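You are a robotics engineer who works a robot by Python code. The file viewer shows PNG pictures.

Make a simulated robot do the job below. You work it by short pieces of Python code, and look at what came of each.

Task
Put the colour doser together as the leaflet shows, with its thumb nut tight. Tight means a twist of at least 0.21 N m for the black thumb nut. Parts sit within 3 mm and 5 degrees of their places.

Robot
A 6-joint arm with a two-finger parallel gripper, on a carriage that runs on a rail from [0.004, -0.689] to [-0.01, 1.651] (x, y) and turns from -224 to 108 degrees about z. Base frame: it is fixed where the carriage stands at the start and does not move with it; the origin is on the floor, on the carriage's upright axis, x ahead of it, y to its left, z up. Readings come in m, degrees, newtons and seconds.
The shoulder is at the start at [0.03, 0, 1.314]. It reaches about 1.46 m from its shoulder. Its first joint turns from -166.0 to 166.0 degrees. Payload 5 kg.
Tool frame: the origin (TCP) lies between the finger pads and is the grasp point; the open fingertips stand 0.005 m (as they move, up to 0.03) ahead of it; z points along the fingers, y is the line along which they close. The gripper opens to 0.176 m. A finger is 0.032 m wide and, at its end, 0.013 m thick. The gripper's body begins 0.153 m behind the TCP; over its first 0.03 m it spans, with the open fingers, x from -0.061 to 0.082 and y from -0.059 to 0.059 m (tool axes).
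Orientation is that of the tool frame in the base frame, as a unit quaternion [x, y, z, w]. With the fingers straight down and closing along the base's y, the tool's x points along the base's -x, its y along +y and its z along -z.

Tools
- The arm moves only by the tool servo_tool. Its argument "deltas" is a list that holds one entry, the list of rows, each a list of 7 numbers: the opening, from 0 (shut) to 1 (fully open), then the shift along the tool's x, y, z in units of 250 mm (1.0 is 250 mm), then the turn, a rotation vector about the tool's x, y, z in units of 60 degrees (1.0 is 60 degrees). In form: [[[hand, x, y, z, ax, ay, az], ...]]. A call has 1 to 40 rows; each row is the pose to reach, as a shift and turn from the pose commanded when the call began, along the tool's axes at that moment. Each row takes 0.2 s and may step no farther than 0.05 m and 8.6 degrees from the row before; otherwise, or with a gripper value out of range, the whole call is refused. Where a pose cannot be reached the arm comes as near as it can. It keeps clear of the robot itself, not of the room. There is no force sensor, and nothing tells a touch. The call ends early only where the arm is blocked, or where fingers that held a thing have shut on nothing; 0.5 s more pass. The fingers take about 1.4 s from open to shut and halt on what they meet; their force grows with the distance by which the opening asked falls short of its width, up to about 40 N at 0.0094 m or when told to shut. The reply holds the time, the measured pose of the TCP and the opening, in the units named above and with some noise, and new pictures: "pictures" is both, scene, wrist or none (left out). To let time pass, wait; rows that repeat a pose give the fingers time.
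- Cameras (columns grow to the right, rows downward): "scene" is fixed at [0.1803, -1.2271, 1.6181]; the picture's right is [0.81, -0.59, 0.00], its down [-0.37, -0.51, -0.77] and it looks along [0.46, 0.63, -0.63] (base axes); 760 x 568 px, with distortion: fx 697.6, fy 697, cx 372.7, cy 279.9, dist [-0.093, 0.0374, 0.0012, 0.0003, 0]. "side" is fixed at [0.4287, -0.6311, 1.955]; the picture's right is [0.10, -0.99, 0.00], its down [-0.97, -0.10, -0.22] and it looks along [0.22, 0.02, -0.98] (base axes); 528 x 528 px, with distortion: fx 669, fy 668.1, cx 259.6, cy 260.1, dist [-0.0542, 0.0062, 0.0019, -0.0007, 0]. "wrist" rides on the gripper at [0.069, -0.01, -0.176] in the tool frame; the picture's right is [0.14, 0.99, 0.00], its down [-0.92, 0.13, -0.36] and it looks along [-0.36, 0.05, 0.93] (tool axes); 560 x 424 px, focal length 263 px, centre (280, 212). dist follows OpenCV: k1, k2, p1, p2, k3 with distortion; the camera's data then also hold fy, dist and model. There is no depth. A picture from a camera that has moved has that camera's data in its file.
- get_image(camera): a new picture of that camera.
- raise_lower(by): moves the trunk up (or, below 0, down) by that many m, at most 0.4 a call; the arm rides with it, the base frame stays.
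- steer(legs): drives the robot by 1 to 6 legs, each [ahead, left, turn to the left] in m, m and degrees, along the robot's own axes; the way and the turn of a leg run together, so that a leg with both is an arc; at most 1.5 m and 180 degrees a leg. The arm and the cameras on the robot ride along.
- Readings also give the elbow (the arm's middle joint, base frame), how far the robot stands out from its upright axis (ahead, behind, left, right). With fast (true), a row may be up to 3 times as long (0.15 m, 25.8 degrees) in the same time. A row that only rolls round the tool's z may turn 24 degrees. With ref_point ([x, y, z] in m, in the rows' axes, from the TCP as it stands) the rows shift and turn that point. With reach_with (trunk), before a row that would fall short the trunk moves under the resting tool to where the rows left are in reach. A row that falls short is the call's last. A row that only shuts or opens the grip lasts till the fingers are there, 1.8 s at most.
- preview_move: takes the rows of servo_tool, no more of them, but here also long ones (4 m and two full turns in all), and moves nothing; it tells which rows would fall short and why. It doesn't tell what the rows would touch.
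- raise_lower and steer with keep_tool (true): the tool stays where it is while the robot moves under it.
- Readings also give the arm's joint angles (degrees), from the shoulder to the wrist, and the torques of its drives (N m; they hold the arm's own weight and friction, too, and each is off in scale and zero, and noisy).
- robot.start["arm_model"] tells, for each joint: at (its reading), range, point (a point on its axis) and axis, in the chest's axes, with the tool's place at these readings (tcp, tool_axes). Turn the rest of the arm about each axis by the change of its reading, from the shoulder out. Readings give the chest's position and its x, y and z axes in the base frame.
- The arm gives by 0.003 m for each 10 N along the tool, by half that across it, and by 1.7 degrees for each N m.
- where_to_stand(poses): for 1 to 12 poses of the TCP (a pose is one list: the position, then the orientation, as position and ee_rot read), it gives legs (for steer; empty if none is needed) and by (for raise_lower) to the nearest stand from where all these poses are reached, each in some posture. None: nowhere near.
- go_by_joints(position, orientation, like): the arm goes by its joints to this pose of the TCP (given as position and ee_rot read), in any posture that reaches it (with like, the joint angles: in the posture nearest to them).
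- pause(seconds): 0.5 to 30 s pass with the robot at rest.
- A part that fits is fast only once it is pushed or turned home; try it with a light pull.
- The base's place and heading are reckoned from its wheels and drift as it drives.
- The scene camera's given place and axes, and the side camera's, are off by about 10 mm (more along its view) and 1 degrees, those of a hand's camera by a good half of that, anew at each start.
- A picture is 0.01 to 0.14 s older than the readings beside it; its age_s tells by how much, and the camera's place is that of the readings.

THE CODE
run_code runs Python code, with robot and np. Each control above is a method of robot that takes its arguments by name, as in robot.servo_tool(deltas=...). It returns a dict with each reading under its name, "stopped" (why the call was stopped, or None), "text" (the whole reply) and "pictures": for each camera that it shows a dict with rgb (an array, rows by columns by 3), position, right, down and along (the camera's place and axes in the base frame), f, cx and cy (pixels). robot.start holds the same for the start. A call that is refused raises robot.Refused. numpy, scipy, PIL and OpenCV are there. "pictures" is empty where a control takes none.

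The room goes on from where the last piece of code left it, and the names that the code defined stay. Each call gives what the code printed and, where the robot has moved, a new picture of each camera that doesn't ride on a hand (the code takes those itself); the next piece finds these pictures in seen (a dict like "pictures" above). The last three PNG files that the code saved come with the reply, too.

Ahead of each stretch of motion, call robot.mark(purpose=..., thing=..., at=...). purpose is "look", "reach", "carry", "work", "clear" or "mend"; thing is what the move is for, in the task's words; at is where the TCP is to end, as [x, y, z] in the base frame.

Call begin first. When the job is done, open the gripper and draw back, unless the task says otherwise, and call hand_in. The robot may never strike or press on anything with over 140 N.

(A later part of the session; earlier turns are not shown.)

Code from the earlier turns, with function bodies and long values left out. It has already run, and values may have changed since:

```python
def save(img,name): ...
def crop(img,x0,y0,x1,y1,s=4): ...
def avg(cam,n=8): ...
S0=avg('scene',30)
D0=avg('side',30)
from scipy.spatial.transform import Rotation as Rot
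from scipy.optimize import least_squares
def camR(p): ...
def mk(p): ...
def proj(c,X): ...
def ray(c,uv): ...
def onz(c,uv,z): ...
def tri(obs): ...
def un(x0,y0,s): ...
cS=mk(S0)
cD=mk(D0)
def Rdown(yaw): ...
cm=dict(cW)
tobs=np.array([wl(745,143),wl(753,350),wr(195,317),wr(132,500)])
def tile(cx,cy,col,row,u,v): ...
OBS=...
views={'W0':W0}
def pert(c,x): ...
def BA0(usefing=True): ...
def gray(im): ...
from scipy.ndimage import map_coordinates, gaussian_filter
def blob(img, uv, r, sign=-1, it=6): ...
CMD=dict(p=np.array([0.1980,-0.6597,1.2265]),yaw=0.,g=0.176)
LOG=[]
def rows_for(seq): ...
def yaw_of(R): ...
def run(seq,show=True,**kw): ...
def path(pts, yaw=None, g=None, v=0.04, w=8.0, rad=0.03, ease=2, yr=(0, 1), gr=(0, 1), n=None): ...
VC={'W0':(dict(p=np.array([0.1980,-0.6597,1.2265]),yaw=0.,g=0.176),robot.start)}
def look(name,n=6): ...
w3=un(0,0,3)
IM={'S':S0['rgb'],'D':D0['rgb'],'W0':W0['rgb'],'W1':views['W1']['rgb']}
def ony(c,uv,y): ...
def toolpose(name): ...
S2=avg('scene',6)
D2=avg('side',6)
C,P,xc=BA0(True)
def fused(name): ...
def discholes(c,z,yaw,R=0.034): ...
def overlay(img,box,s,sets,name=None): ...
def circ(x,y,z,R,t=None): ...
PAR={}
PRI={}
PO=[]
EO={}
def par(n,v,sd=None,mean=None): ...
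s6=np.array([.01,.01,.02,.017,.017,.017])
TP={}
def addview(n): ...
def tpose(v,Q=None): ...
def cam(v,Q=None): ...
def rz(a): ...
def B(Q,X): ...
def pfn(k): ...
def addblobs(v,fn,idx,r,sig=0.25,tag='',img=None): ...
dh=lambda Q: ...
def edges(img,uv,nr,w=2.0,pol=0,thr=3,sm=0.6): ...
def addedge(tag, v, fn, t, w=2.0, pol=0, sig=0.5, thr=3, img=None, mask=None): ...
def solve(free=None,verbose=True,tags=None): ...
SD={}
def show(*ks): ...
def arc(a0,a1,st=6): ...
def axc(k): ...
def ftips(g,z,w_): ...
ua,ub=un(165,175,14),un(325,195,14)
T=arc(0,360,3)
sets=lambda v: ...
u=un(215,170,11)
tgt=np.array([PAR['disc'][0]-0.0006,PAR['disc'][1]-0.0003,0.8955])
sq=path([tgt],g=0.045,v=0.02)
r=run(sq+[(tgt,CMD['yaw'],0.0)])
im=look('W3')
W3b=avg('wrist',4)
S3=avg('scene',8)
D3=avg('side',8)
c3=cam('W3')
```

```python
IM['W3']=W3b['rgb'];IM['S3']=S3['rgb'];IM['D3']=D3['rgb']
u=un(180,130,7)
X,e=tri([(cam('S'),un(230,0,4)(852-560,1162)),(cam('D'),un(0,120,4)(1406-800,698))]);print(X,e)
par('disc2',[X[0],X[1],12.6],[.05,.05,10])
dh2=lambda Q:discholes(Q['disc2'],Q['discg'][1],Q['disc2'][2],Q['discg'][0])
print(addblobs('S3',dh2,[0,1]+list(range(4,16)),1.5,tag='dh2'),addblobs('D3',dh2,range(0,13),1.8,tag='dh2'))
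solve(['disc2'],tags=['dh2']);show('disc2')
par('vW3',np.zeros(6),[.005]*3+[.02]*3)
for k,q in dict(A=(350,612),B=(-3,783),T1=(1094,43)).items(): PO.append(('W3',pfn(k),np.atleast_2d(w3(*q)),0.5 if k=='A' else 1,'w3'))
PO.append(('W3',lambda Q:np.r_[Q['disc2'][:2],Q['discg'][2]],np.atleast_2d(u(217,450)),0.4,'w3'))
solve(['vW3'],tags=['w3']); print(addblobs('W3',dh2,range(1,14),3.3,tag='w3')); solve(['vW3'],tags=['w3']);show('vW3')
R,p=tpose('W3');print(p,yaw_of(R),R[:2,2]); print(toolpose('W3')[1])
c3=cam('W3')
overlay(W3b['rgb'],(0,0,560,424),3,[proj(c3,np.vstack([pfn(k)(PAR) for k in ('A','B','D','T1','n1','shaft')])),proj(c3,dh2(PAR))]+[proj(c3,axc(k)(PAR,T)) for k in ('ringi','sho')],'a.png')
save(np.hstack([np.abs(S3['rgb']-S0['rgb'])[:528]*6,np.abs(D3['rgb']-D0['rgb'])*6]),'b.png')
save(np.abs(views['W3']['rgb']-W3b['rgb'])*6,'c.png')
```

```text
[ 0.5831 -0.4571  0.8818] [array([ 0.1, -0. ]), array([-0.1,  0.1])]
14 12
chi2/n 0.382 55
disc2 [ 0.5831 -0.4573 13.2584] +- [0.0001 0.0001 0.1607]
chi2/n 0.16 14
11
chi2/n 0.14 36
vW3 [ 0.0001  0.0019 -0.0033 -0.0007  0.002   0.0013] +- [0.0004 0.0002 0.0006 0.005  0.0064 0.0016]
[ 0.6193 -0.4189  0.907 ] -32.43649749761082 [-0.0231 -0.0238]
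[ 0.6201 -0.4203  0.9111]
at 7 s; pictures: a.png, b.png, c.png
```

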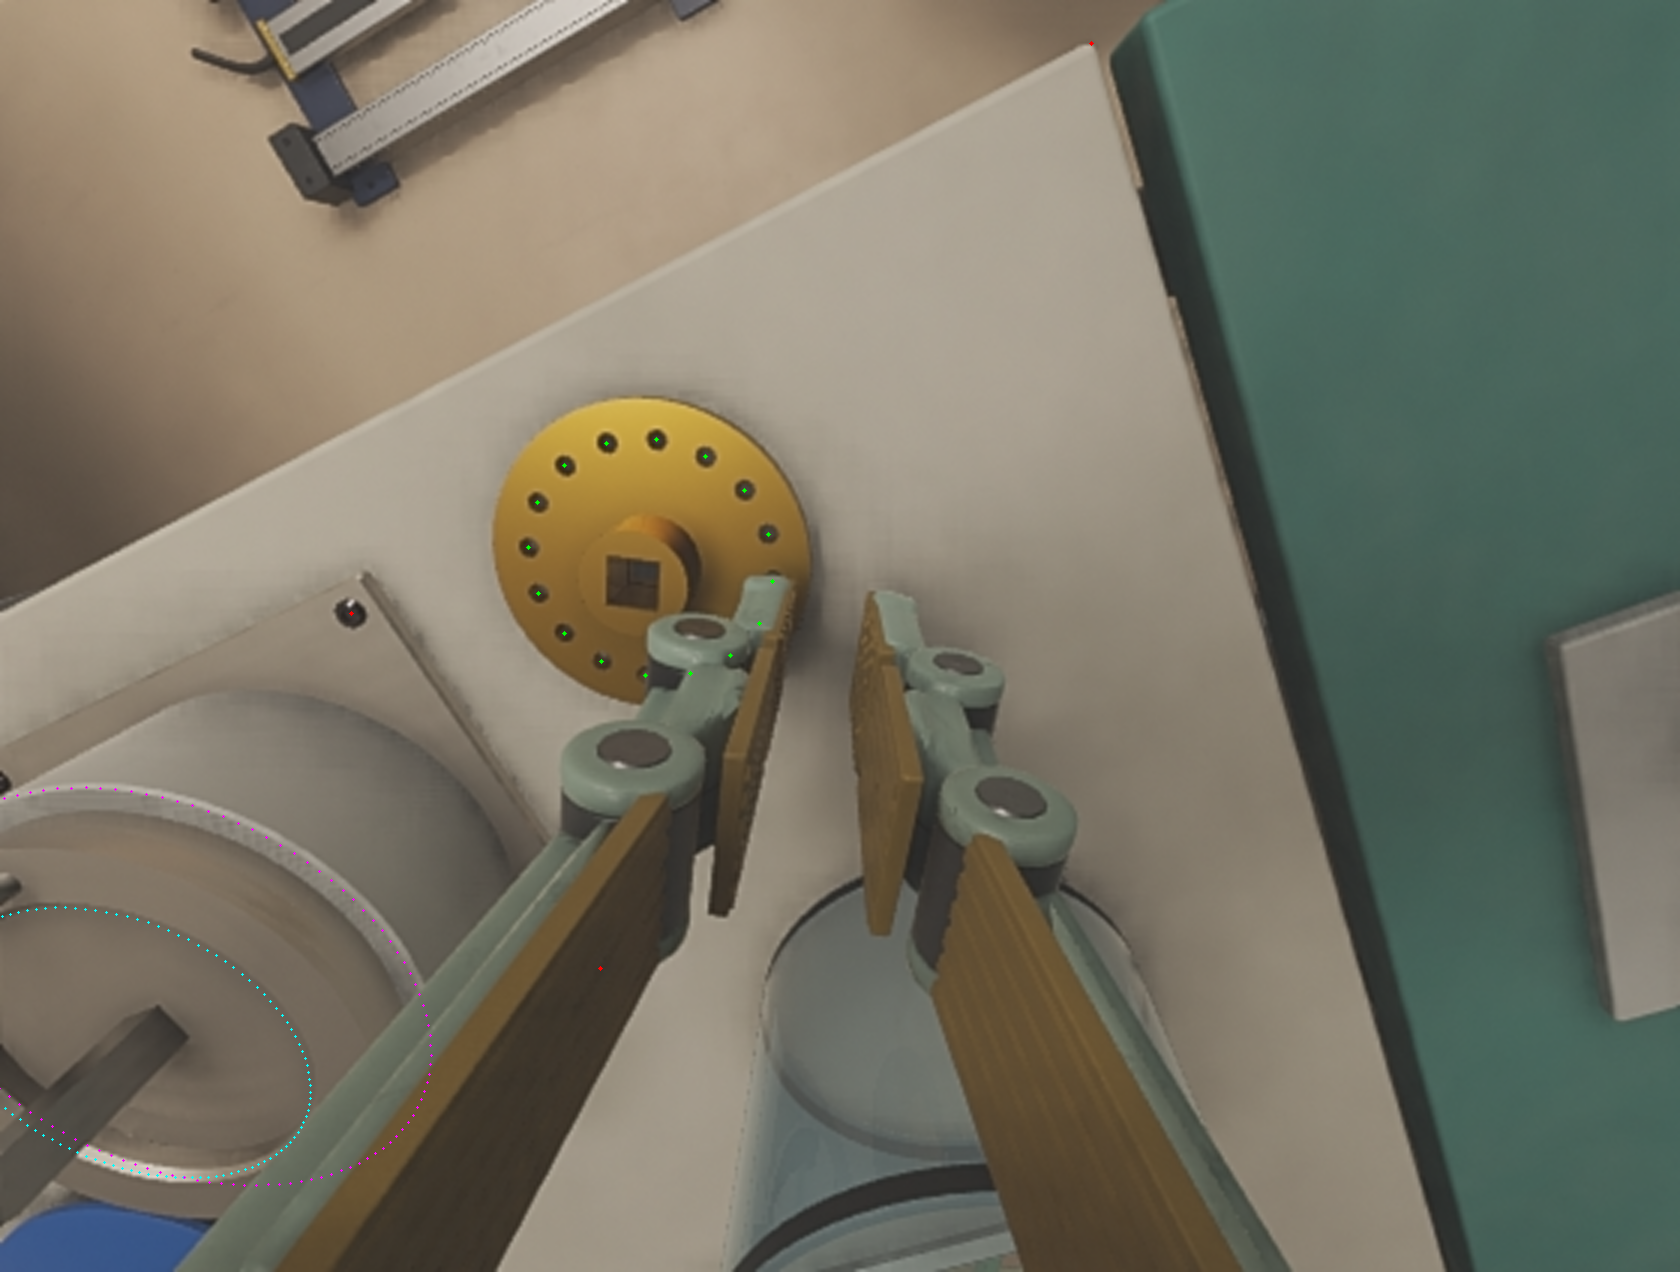

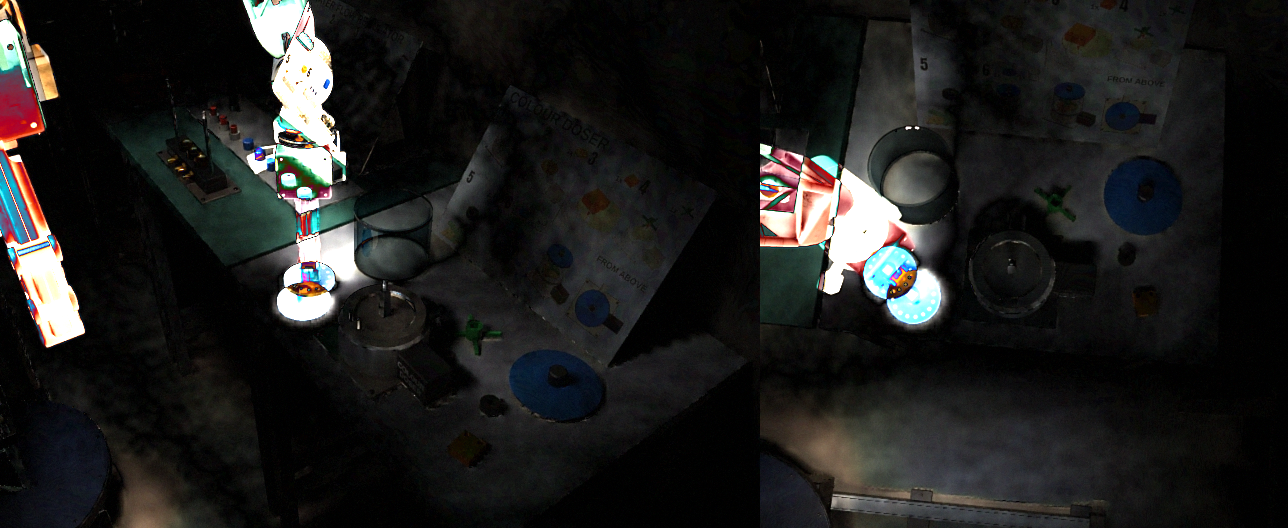

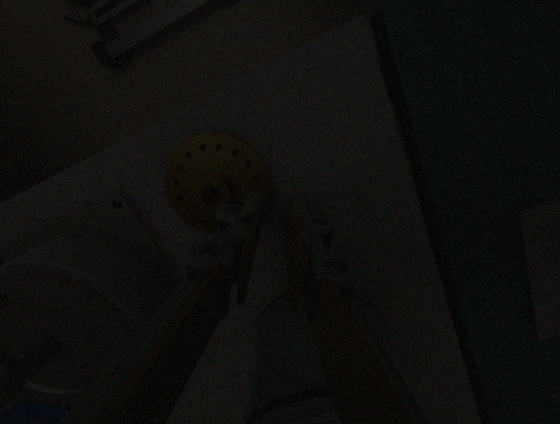

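```python
R3,p3=tpose('W3')
CMD.update(p=p3+np.array([-.0003,-.0003,0]),yaw=-32.4,g=0.018,R=TP['W3'][0])
def rows_for(seq):
    Rc=CMD.get('R'); rows=[]
    for p,yaw,g in seq:
        if Rc is None:
            d=Rdown(CMD['yaw']).T@(np.array(p)-CMD['p']); rv=np.array([0,0,-(yaw-CMD['yaw'])])
        else:
            d=Rc.T@(np.array(p)-CMD['p']); rv=np.degrees(Rot.from_matrix(Rc.T@Rdown(yaw)).as_rotvec())
        rows.append([float(np.clip(g/0.176,0,1)),*map(float,d/.25),*map(float,rv/60)])
    return rows
def run(seq,show=True,**kw):
    r=robot.servo_tool(deltas=[rows_for(seq)],**kw)
    CMD.update(p=np.array(seq[-1][0],float),yaw=float(seq[-1][1]),g=float(seq[-1][2]),R=None)
    R=Rot.from_quat(r['ee_rot']).as_matrix()
    LOG.append((dict(CMD),r))
    if show or r['stopped']:
        print('t',r['time'],'stopped',r['stopped'],'cmd',CMD['p'],round(CMD['yaw'],2),'err mm',np.round((np.array(r['position'])-CMD['p'])*1e3,1),'yaw',round(yaw_of(R),2),'z',R[:2,2],'grip',r['grip_width'])
        print('   q',r['joint angles'],'tau',r['joint torques'])
    if r['stopped'] and 'measured' in r['stopped']:
        y=yaw_of(R); CMD.update(p=np.array(r['position']),R=R,yaw=y+360*round((CMD['yaw']-y)/360))
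    return r
d2=PAR['disc2']
robot.mark(purpose='mend',thing='brass dosing disc',at=[float(d2[0]),float(d2[1]),0.896])
r=run(path([CMD['p']+[0,0,0.03],[d2[0],d2[1],0.942],[d2[0],d2[1],0.925]],yaw=d2[2]-45,g=0.06,v=0.022,rad=0.018,gr=(0.15,0.7)))
im=look('W4'); addview('W4'); save(crop(im,180,130,380,300,7),'a.png')
```

```text
t 8.4 stopped None cmd [ 0.5831 -0.4573  0.925 ] -31.74 err mm [-2.9 -1.5  5.7] yaw -32.05 z [0.0044 0.0008] grip 0.0599
   q [39.8, 50.1, 0.0, 111.7, 0.8, 18.1, -8.6] tau [-0.43, -69.73, -0.44, -9.09, 0.26, 0.08, -0.53]
W4 tcp from camera data - cmd (mm) [-1.26 -1.98  6.38] yaw -31.93 [0.0026 0.003 ]
at 8 s; pictures: scene, side, a.png
```

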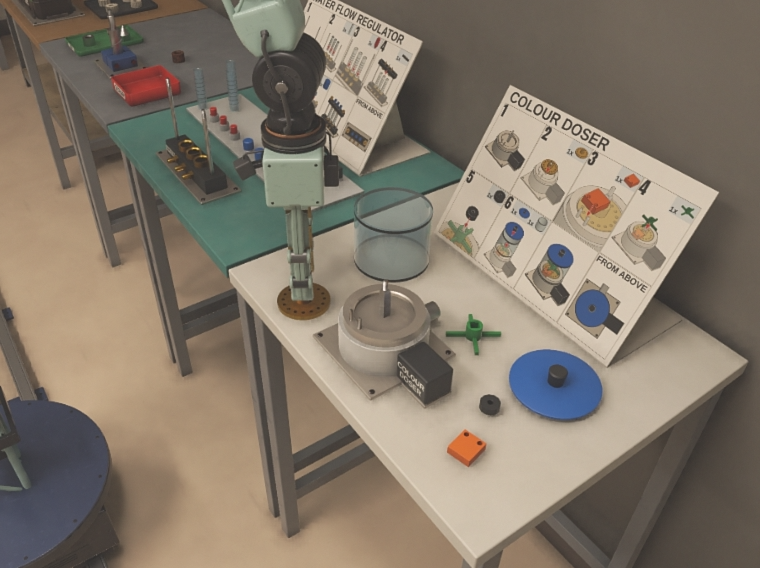

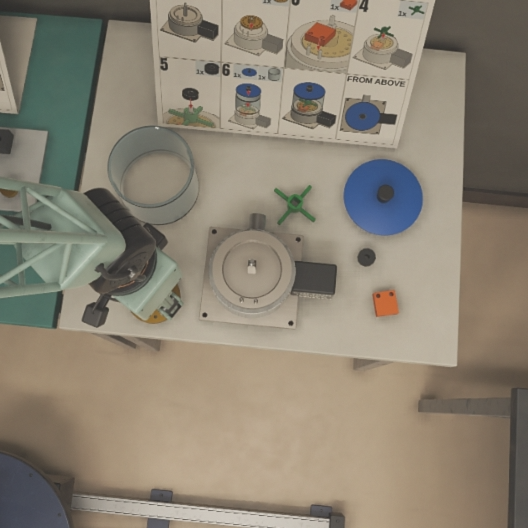

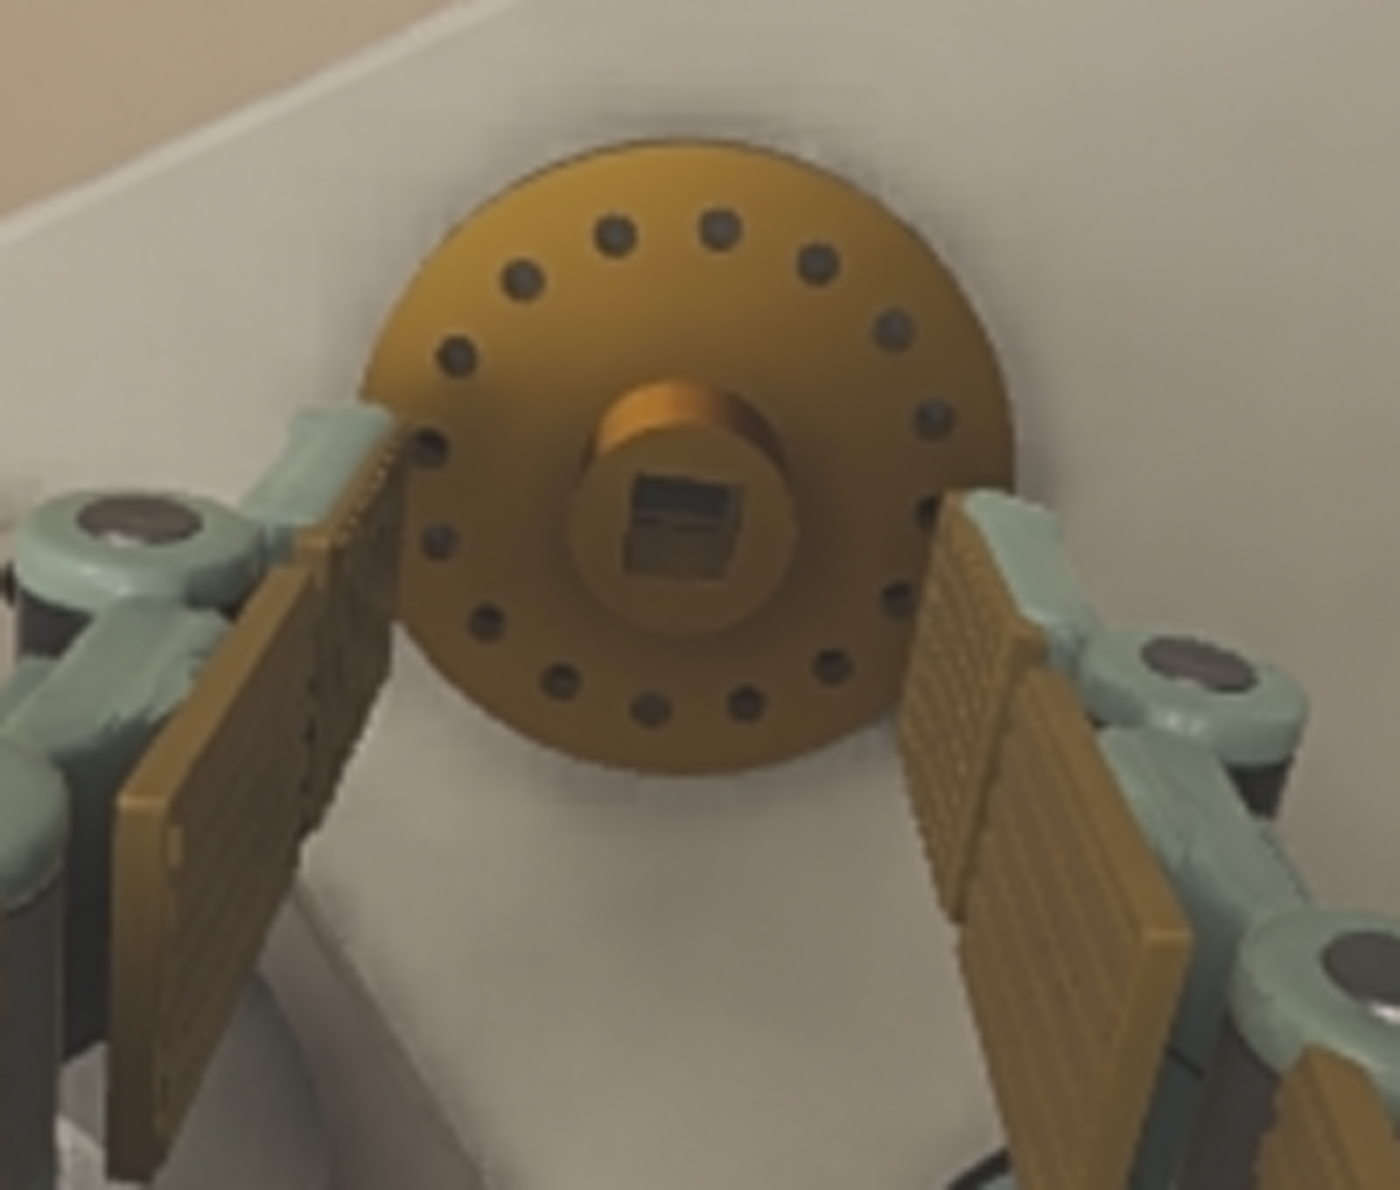

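```python
par('vW4',np.zeros(6),[.003]*3+[.002]*3)
PO.append(('W4',lambda Q:np.r_[Q['disc2'][:2],Q['discg'][2]],np.atleast_2d(u(681,527)),0.4,'w4'))
solve(['vW4'],tags=['w4']);print(addblobs('W4',dh2,[0]+list(range(1,13))+[15],3.1,tag='w4')); solve(['vW4'],tags=['w4']);show('vW4')
scr=lambda Q:np.vstack([pfn(k)(Q) for k in 'ABCD'])
c4=cam('W4')
overlay(IM['W4'],(0,0,560,424),3,[proj(c4,np.vstack([pfn(k)(PAR) for k in ('A','B','D','T1','n1','shaft')])),proj(c4,dh2(PAR))]+[proj(c4,axc(k)(PAR,T)) for k in ('ringi','sho')],'a.png')
R,p=tpose('W4');print(p,yaw_of(R),R[:2,2])
# forward kinematics from the joint readings
AM=robot.start['arm_model']
def fk(q,r=None):
    R=np.eye(3);t=np.zeros(3);ax=[];pts=[]
    for i in range(7):
        a_=np.array(AM['axis'][i]);p_=np.array(AM['point'][i]); ax.append(R@a_);pts.append(R@p_+t)
        if np.linalg.norm(a_)<.5: continue
        Ri=Rot.from_rotvec(a_/np.linalg.norm(a_)*np.radians(q[i]-AM['at'][i])).as_matrix()
        t=R@(p_-Ri@p_)+t;R=R@Ri
    p=R@np.array(AM['tcp'])+t
    J=np.array([np.r_[np.cross(a_,p-p_),a_] for a_,p_ in zip(ax,pts)]).T
    return R@np.array(AM['tool_axes']).T,p+np.array([0.0003,-0.0004,1.3148]),J
for cmd,rr in LOG:
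    R,p,J=fk(rr['joint angles']); print(np.round((p-cmd['p'])*1e3,1),np.round((np.array(rr['position'])-cmd['p'])*1e3,1),round(yaw_of(R)-cmd['yaw'],2),R[:2,2])
```

```text
chi2/n 0.014 8
14
chi2/n 0.473 36
vW4 [ 0.0008  0.0001  0.0006 -0.0002 -0.0004  0.0005] +- [0.0002 0.0002 0.0005 0.0019 0.002  0.0015]
[ 0.5818 -0.4589  0.9316] -32.015761130251576 [0.0039 0.0018]
[ 1.2 -0.4  1.7] [0.5 0.4 1.7] 0.13 [-0.0068  0.0004]
[0.5 0.5 1.8] [0.3 0.  0.3] 0.1 [-0.0015  0.001 ]
[-0.8 -6.6 15.8] [-1.4 -7.7 14.1] 0.01 [-0.0219 -0.0257]
[-0.7 -1.2  6.1] [-2.9 -1.5  5.7] -0.22 [0.0041 0.0022]
at 8 s; pictures: a.png
```

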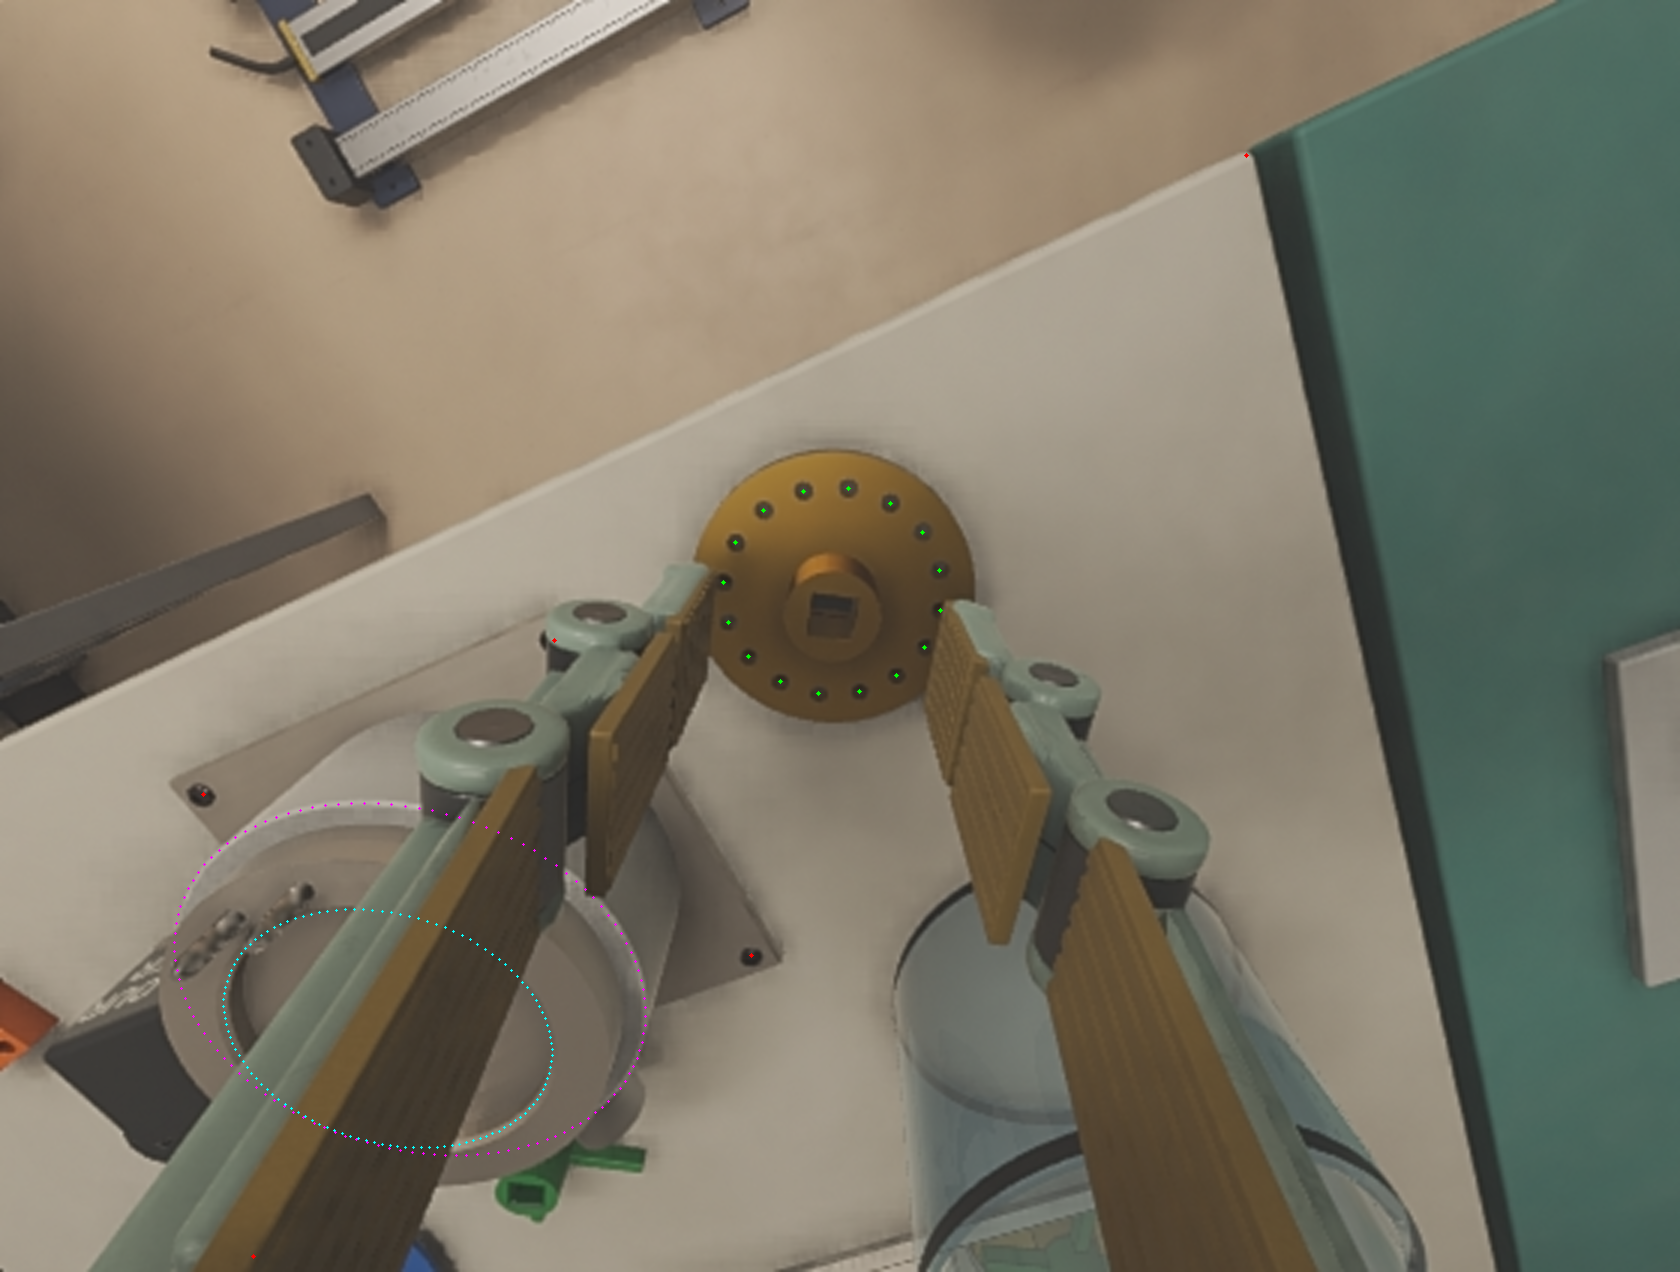

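```python
def fused(name):
    Rt,pt=toolpose(name); cmd,r=VC[name]
    Rr=Rot.from_quat(r['ee_rot']).as_matrix(); Rk,pk,_=fk(r['joint angles']); pk=pk+np.array([0,0,r['chest position'][2]-1.3148])
    return Rot.from_matrix([Rt,Rr,Rk]).mean().as_matrix(),(pt+np.array(r['position'])+pk)/3
for k,q in dict(B=(202,795),D=(751,957),T1=(1250,153)).items(): PO.append(('W4',pfn(k),np.atleast_2d(w3(*q)),0.35 if k!='T1' else .8,'w4'))
R4,p4=tpose('W4'); CMD.update(p=p4.copy(),R=R4,yaw=yaw_of(R4))
TP['W4']=fused('W4'); par('vW4',np.zeros(6),[.0004]*3+[.0015]*3)
robot.mark(purpose='reach',thing='brass dosing disc',at=[float(d2[0]),float(d2[1]),0.8965])
tgt=np.array([d2[0],d2[1],0.8965])
r=run(path([tgt],yaw=d2[2]-45,g=0.046,v=0.014))
def held_disc(img,x0,idx,r=3.4):
    # disc pose in the tool frame: centre of the plate's top, turn, tilt
    c=cam('T');g=gray(img)
    def pts(x): return discholes([0,0],0,x[3],PAR['discg'][0])@Rot.from_rotvec([x[4],x[5],0]).as_matrix().T+x[:3]
    x=np.array(x0,float)
    for it in range(3):
        uv=proj(c,pts(x))[idx];o=np.array([blob(g,q,r) for q in uv])
        s=least_squares(lambda x:np.r_[((proj(c,pts(x))[idx]-o)/.2).ravel(),x[4:]/.03],x,loss='soft_l1');x=s.x
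    return x,np.round(np.linalg.norm(proj(c,pts(x))[idx]-o,axis=1),2),proj(c,pts(x))
im=look('W5'); x,e,uv=held_disc(im,[0,0,0.033,0,0,0],[14,15,0,1,2,7,8,9]); print(x,e)
if not r['stopped'] and np.abs(x[:2]).max()<0.002 and np.median(e)<0.4:
    r=run([(tgt,CMD['yaw'],0.0)])
    im=look('W6'); x,e,uv=held_disc(im,x,[14,15,0,1,2,3,13,8]); print(x,e)
overlay(im,(180,130,380,300),7,[uv],'a.png');
```

```text
t 9.7 stopped None cmd [ 0.5831 -0.4573  0.8965] -31.74 err mm [0.9 0.7 0.3] yaw -31.69 z [ 0.0014 -0.0025] grip 0.0452
   q [39.5, 52.9, 0.0, 111.2, 0.0, 15.9, -7.7] tau [-0.18, -66.63, -0.16, -6.76, 0.21, 0.14, -0.46]
W5 tcp from camera data - cmd (mm) [0.1  0.03 0.45] yaw -31.91 [-0.0023  0.0001]
[ 0.0004 -0.0002  0.0337 -0.2554  0.0079  0.0047] [0.08 0.18 0.07 0.09 0.2  0.13 0.19 0.33]
t 10.5 stopped None cmd [ 0.5831 -0.4573  0.8965] -31.74 err mm [ 0.9  0.7 -0.1] yaw -31.69 z [0. 0.] grip 0.0277
   q [39.5, 52.9, 0.0, 111.1, 0.0, 16.0, -7.7] tau [-0.13, -66.98, -0.26, -7.67, 0.2, -0.1, -0.47]
W6 tcp from camera data - cmd (mm) [0.08 0.01 0.1 ] yaw -31.89 [-0.003   0.0004]
[ 0.0003 -0.0002  0.0331 -0.1175  0.0088  0.0053] [0.09 0.11 0.05 0.1  0.17 1.98 0.12 0.11]
at 11 s; pictures: scene, side, a.png
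```

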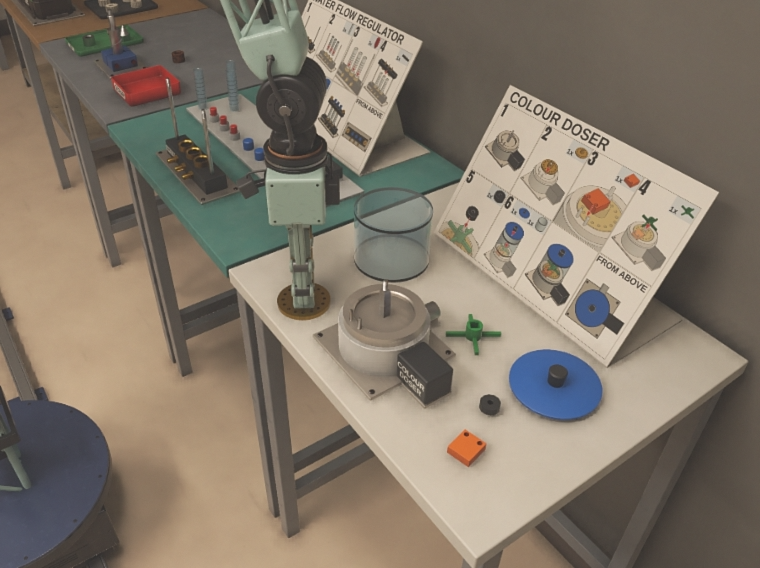

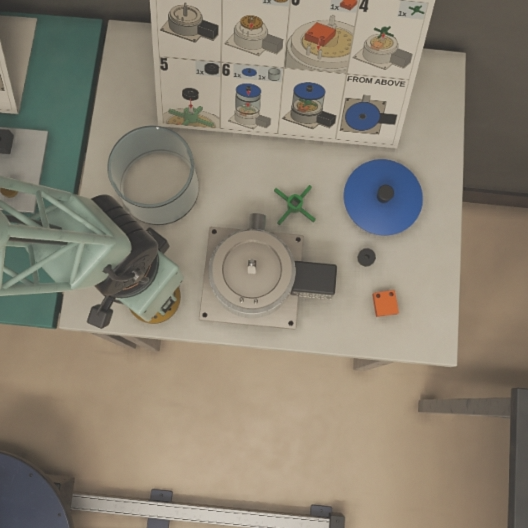

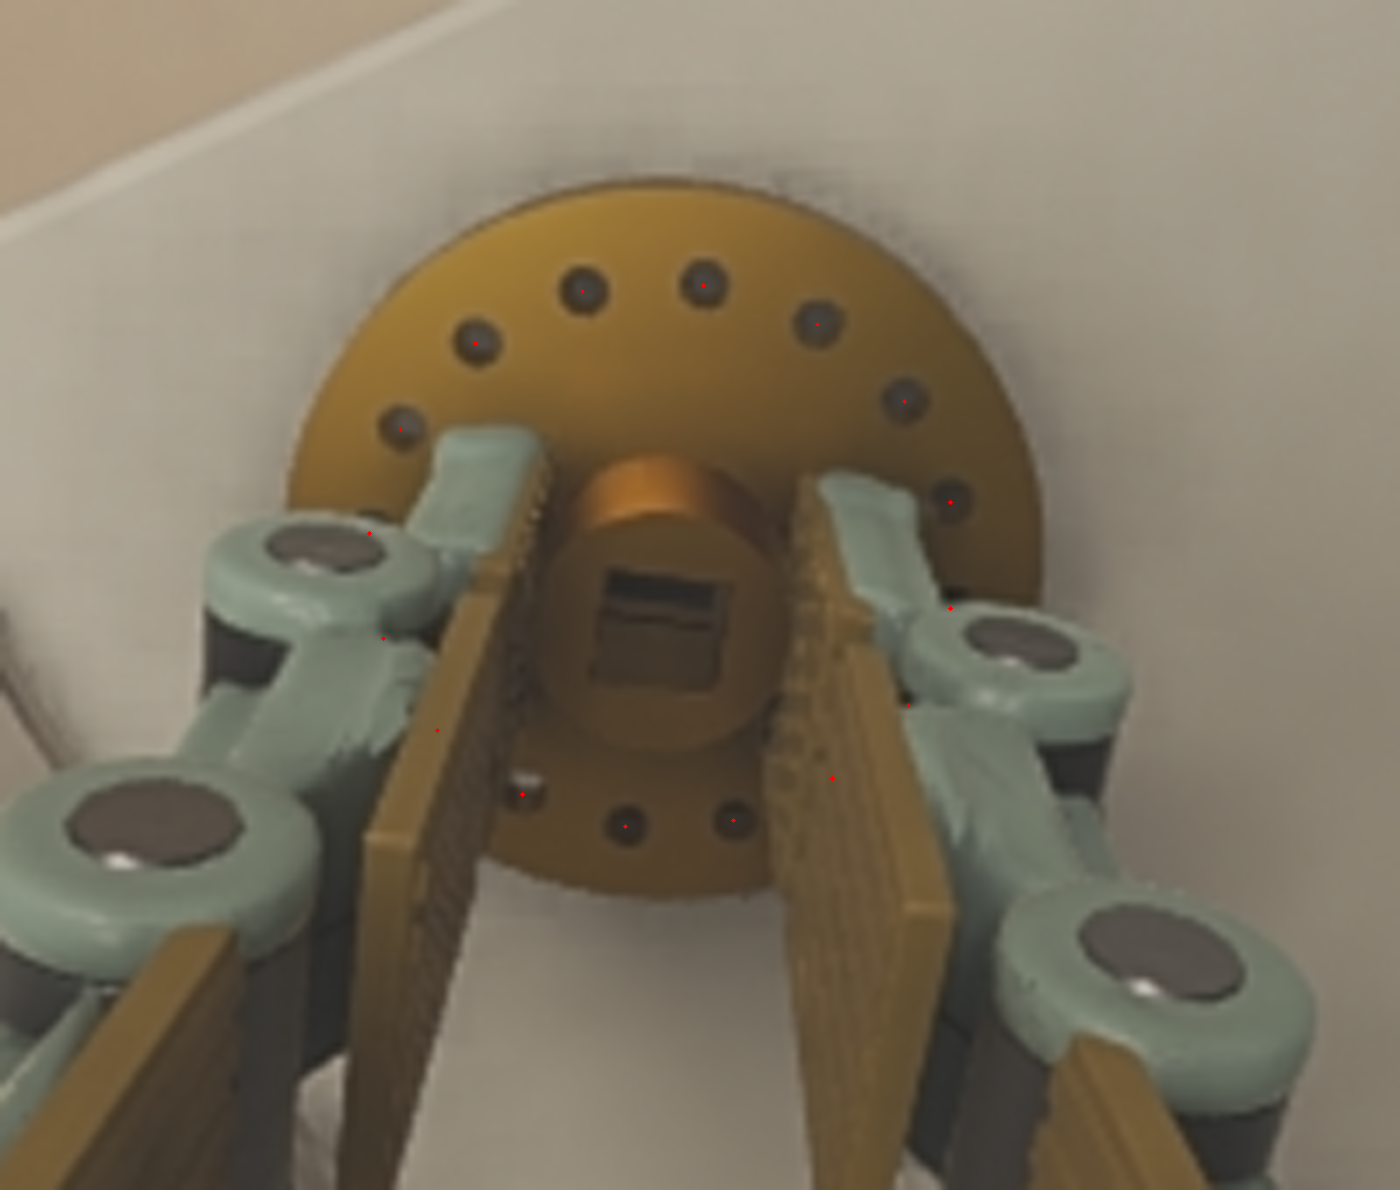

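```python
addview('W5')
addblobs('W5',dh2,[0,1,2,3,6,7,8,9,10,11,12,13],3.4,tag='w5')
NOF=('ringo','ringi','floor','shi','sho')
solve([k for k in PAR if k not in NOF]); show('cM','ax','byaw','zt','ztop','discg')
ax=PAR['ax'].copy()
robot.mark(purpose='carry',thing='brass dosing disc',at=[float(ax[0]),float(ax[1]),0.966])
p=CMD['p']
r=run(path([[p[0],p[1],0.99],[p[0]+.012,p[1]-.04,1.06],[ax[0],ax[1],1.06],[ax[0],ax[1],1.038]],yaw=0.1,v=0.035,rad=0.04,yr=(0.1,0.85)))
im=look('W7');addview('W7'); xd,e,uv=held_disc(im,x,[14,15,0,1,2,13,8,7]); print(xd,e)
c7=cam('W7')
overlay(im,(0,0,560,424),3,[uv,proj(c7,np.vstack([pfn(k)(PAR) for k in ('A','B','C','D','T1','o1','o2','nut','stir','knob')]))]+[proj(c7,axc(k)(PAR,T)) for k in ('ringi','shi')],'a.png');
S7=avg('scene',6); save(crop(S7['rgb'],330,220,450,350,8),'b.png')
```

```text
chi2/n 0.312 529
cM [ 0.0049 -0.0118  0.0051 -0.0052  0.0001 -0.0049] +- [0.0003 0.0004 0.0008 0.0015 0.0014 0.0014]
ax [ 0.6322 -0.6161] +- [0.0005 0.0004]
byaw [0.1619] +- [0.1217]
zt [0.8548] +- [0.0015]
ztop [0.9885] +- [0.0009]
discg [0.0342 0.8637 0.8815 0.0445] +- [0.0001 0.0009 0.001  0.05  ]
t 13.2 stopped None cmd [ 0.6322 -0.6161  1.038 ] 0.1 err mm [ 0.6  1.6 -0.8] yaw -0.0 z [ 0.    -0.006] grip 0.0277
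   q [45.4, 49.6, 0.0, 90.4, -0.3, 39.8, -45.3] tau [0.39, -79.81, -0.41, -16.48, 0.17, 0.08, -0.42]
W7 tcp from camera data - cmd (mm) [ 1.19  0.88 -0.67] yaw 0.06 [-0.0019 -0.0042]
[ 0.0012 -0.0008  0.0275  0.2448  0.0095  0.0728] [0.14 0.74 0.88 0.56 0.23 1.39 0.93 0.22]
at 13 s; pictures: scene, side, a.png, b.png
```

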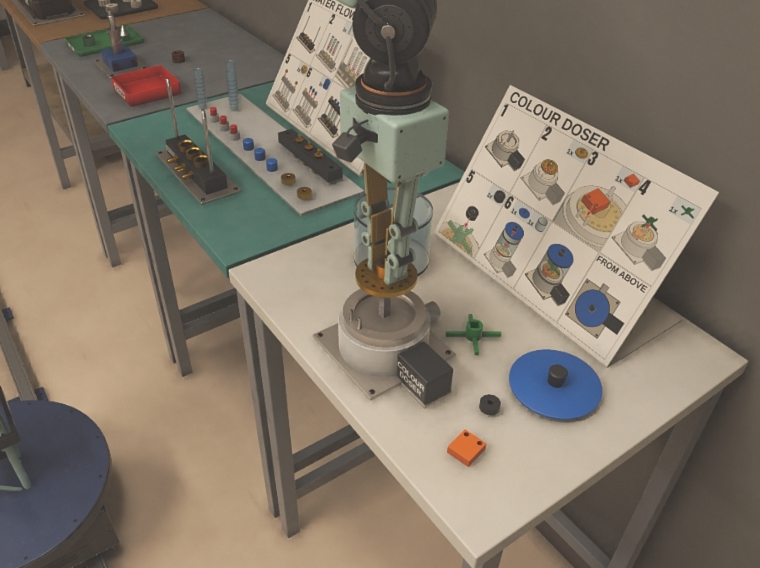

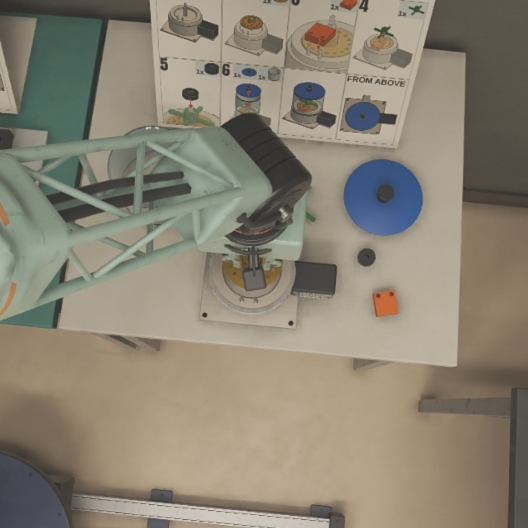

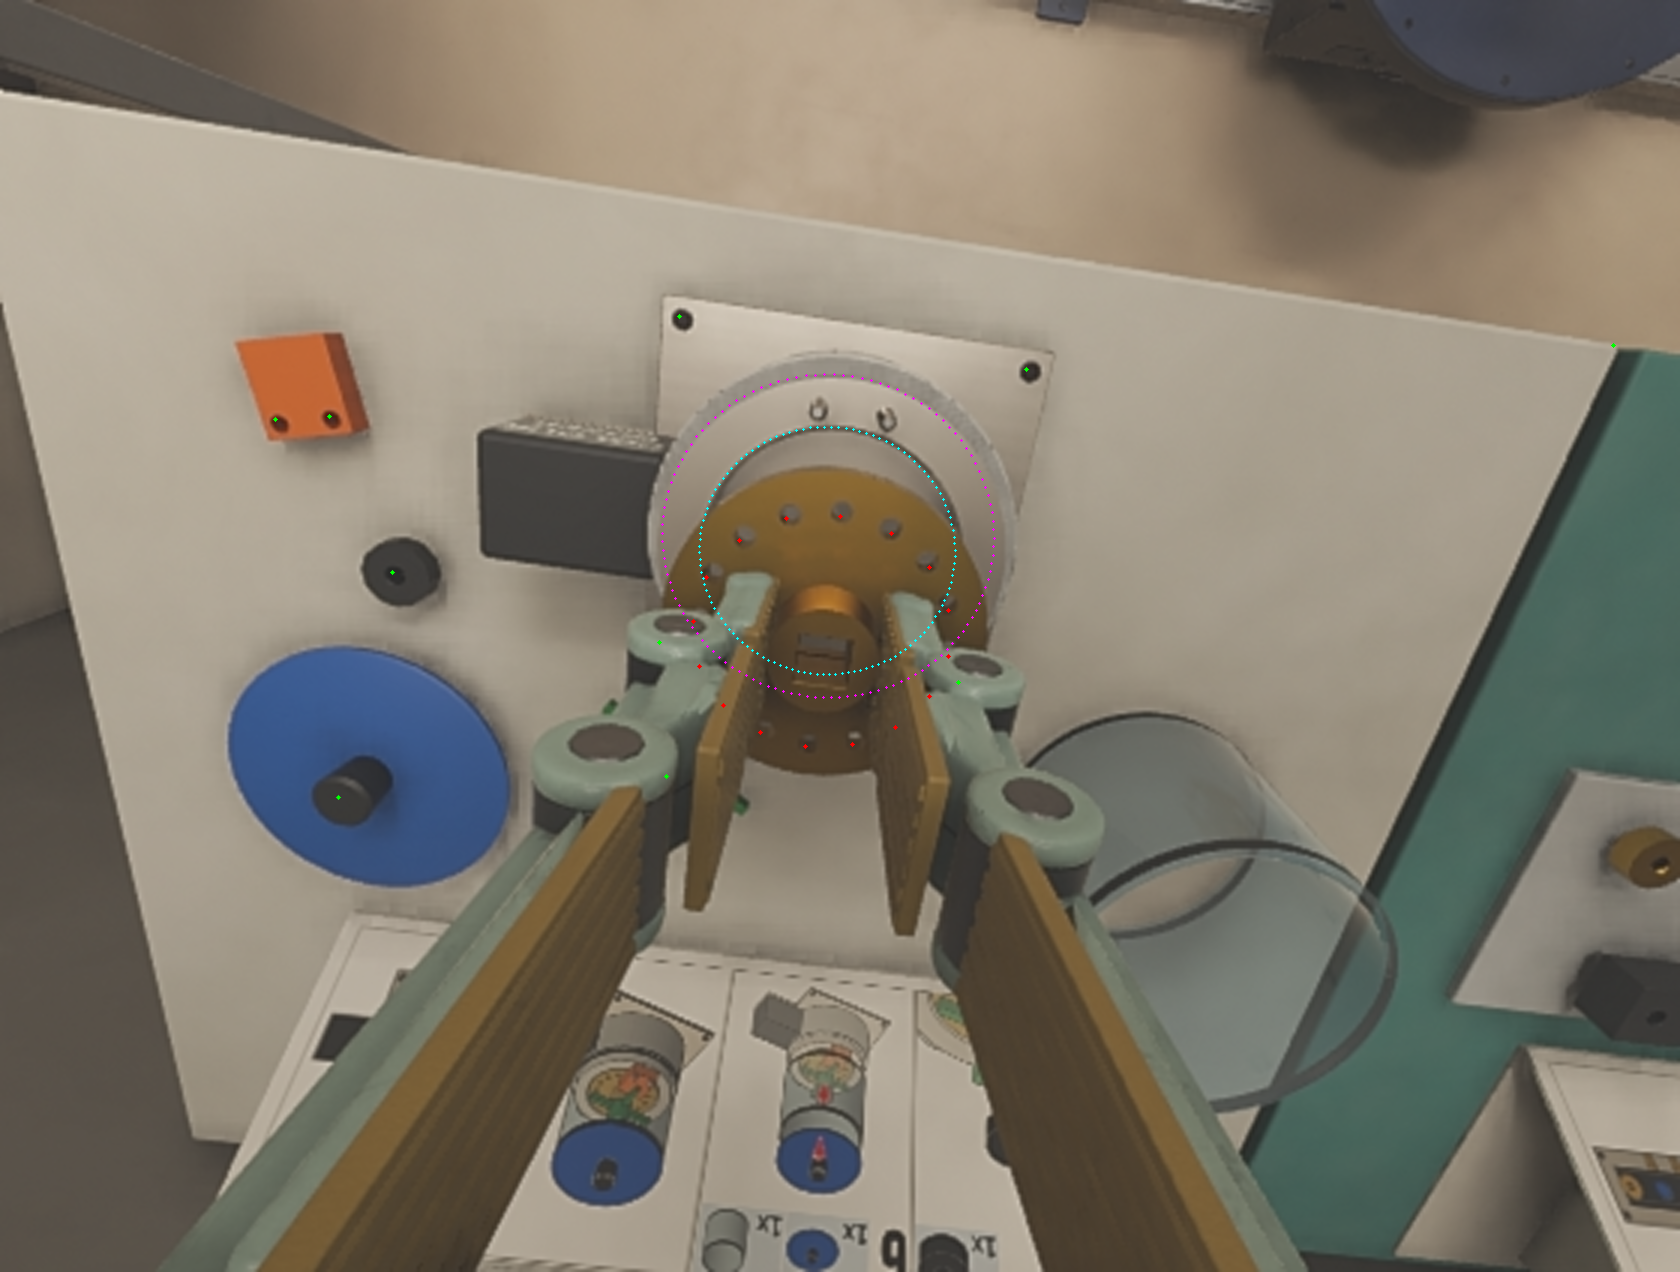

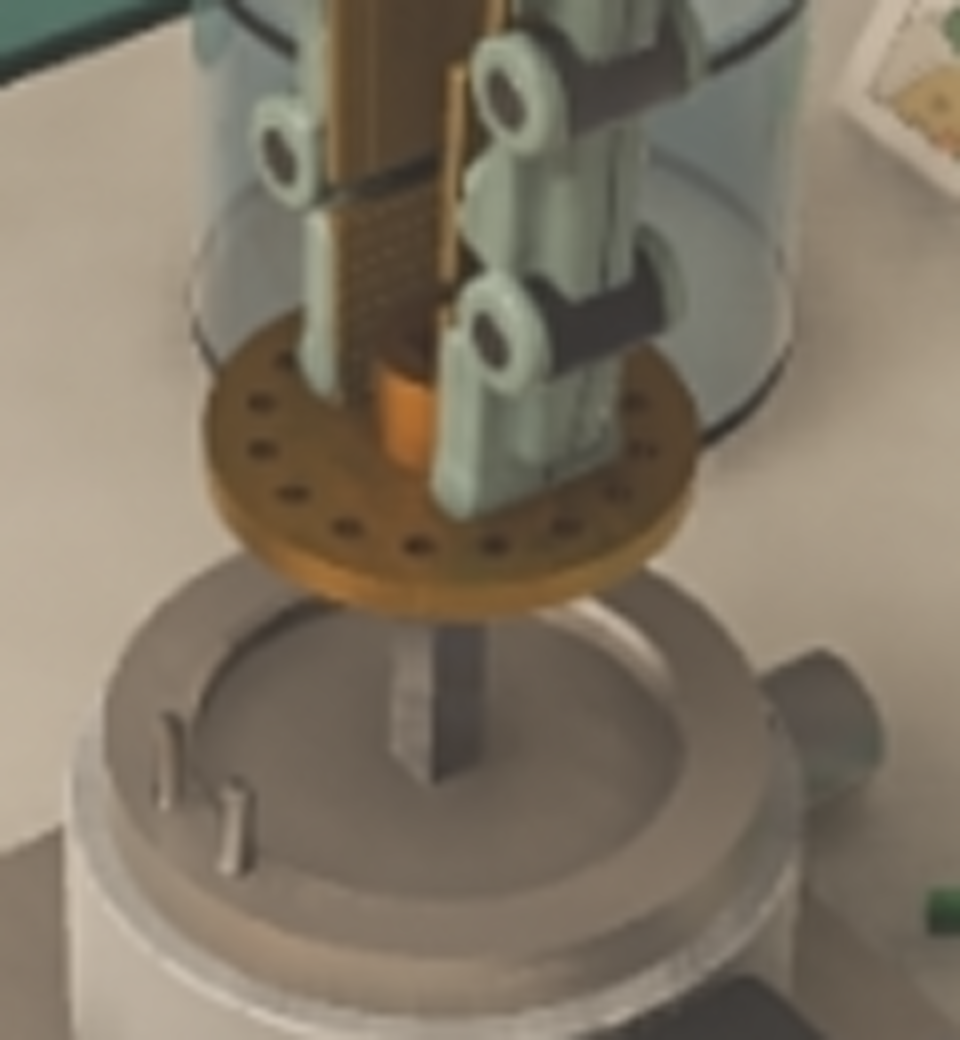

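```python
def rb(img): g=img[...,0]-img[...,2]; return np.dstack([g,g,g])
x6,e,_=held_disc(rb(views['W6']['rgb']),x,[14,15,0,1,2,8,7]); print(x6,e)
xd,e,uv=held_disc(rb(IM['W7']),x,[14,15,0,1,2,8,7]); print(xd,e)
for k,q in dict(A=(1030,372),B=(682,319),T1=(1617,347),o1=(331,419),o2=(278,422),nut=(394,573),knob=(340,799),n1=(1660,863)).items():
    q=w3(*q)
    if k in('A','B','o1','o2'): q2=blob(IM['W7'] if k in 'AB' else rb(IM['W7']),q,3.5); print(k,q2-q); q=q2
    PO.append(('W7',pfn(k),np.atleast_2d(q),0.3 if k in('A','B','o1','o2') else .7,'w7'))
IM['S7']=S7['rgb']
solve([k for k in PAR if k not in NOF])
for it in range(2):
    print(addedge('shi','W7',axc('shi'),arc(115,245,5),pol=-1),addedge('shi','W2',axc('shi'),arc(95,190,5),pol=1),addedge('shi','S',axc('shi'),arc(185,275,6),pol=1),addedge('shi','W4',axc('shi'),arc(140,195,6),pol=1),addedge('shi','W1',axc('shi'),arc(90,150,6),pol=1))
    print(addedge('ringo','S',axc('ringo'),np.r_[arc(0,45,5),arc(65,140,5)],pol=1),addedge('ringo','W1',axc('ringo'),np.r_[arc(-70,-10,5),arc(15,35,5)],pol=1),addedge('ringo','W4',axc('ringo'),arc(-30,-10,5),pol=1),addedge('ringo','W0',axc('ringo'),arc(10,60,6),pol=1))
    solve([k for k in PAR if k not in ('ringi','floor','sho')])
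show('cM','ax','byaw','shi','ringo','vW7','zt','o1','o2','nut','knob','stir')
R,p=tpose('W7'); print('tcp',p,yaw_of(R),R[:2,2]); print('disc centre - axis (wrist)',p+R@xd[:3]-np.r_[PAR['ax'],0])
par('disc7',[0.633,-0.615,0,1.004],[.01,.01,5,.0005]); PRI['disc7'][0][3]=(p+R@xd[:3])[2]
dh7=lambda Q:discholes(Q['disc7'],Q['disc7'][3],Q['disc7'][2],Q['discg'][0])
print(addblobs('S7',dh7,range(6,14),1.7,tag='d7')); solve(['disc7'],tags=['d7']); print('scene',PAR['disc7']-np.r_[PAR['ax'],0,0])
c7=cam('W7')
overlay(IM['W7'],(205,90,355,265),7,[uv,proj(c7,np.vstack([pfn(k)(PAR) for k in ('A','B','pin1','pin2','shaft')]))]+[proj(c7,axc(k)(PAR,T)) for k in ('ringi','shi')],'a.png');
```

```text
[ 0.0004 -0.0001  0.0336 -0.27    0.0093 -0.0121] [0.02 0.03 0.03 0.01 0.04 0.13 0.1 ]
[ 0.0004 -0.0002  0.0343 -0.0027  0.007   0.0035] [0.05 0.04 0.07 0.03 0.09 0.45 0.52]
A [-0.022  -0.1471]
B [0.0501 0.1043]
o1 [-0.187  -0.3559]
o2 [0.5246 0.1462]
chi2/n 0.319 551
23 19 15 9 10
24 12 2 9
chi2/n 0.331 678
23 19 12 9 9
24 12 2 9
chi2/n 0.318 674
cM [ 0.0049 -0.0119  0.0049 -0.0057  0.0001 -0.0066] +- [0.0003 0.0004 0.0008 0.0014 0.0012 0.0013]
ax [ 0.6323 -0.6156] +- [0.0004 0.0003]
byaw [0.2956] +- [0.1079]
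shi [0.0617 0.9171] +- [0.0002 0.0008]
ringo [0.0617 0.9325] +- [0.0006 0.001 ]
vW7 [-0.0004 -0.0006 -0.0002  0.0011  0.0004  0.0003] +- [0.0003 0.0003 0.0003 0.0011 0.0013 0.0011]
zt [0.8559] +- [0.0013]
o1 [ 0.6203 -0.8262  0.871 ] +- [0.0007 0.0006 0.001 ]
o2 [ 0.6253 -0.8476  0.8709] +- [0.0007 0.0006 0.001 ]
nut [ 0.6838 -0.803   0.8732] +- [0.0008 0.0006 0.0012]
knob [ 0.7931 -0.8255  0.89  ] +- [0.0012 0.0009 0.0015]
stir [ 0.7647 -0.6754  0.8808] +- [0.0008 0.0006 0.0011]
tcp [ 0.6332 -0.6154  1.0371] 0.04535070688035378 [-0.001  -0.0061]
disc centre - axis (wrist) [ 0.0004 -0.0003  1.0028]
8
chi2/n 0.782 20
scene [0.0012 0.001  0.6736 1.0027]
at 13 s; pictures: a.png
```

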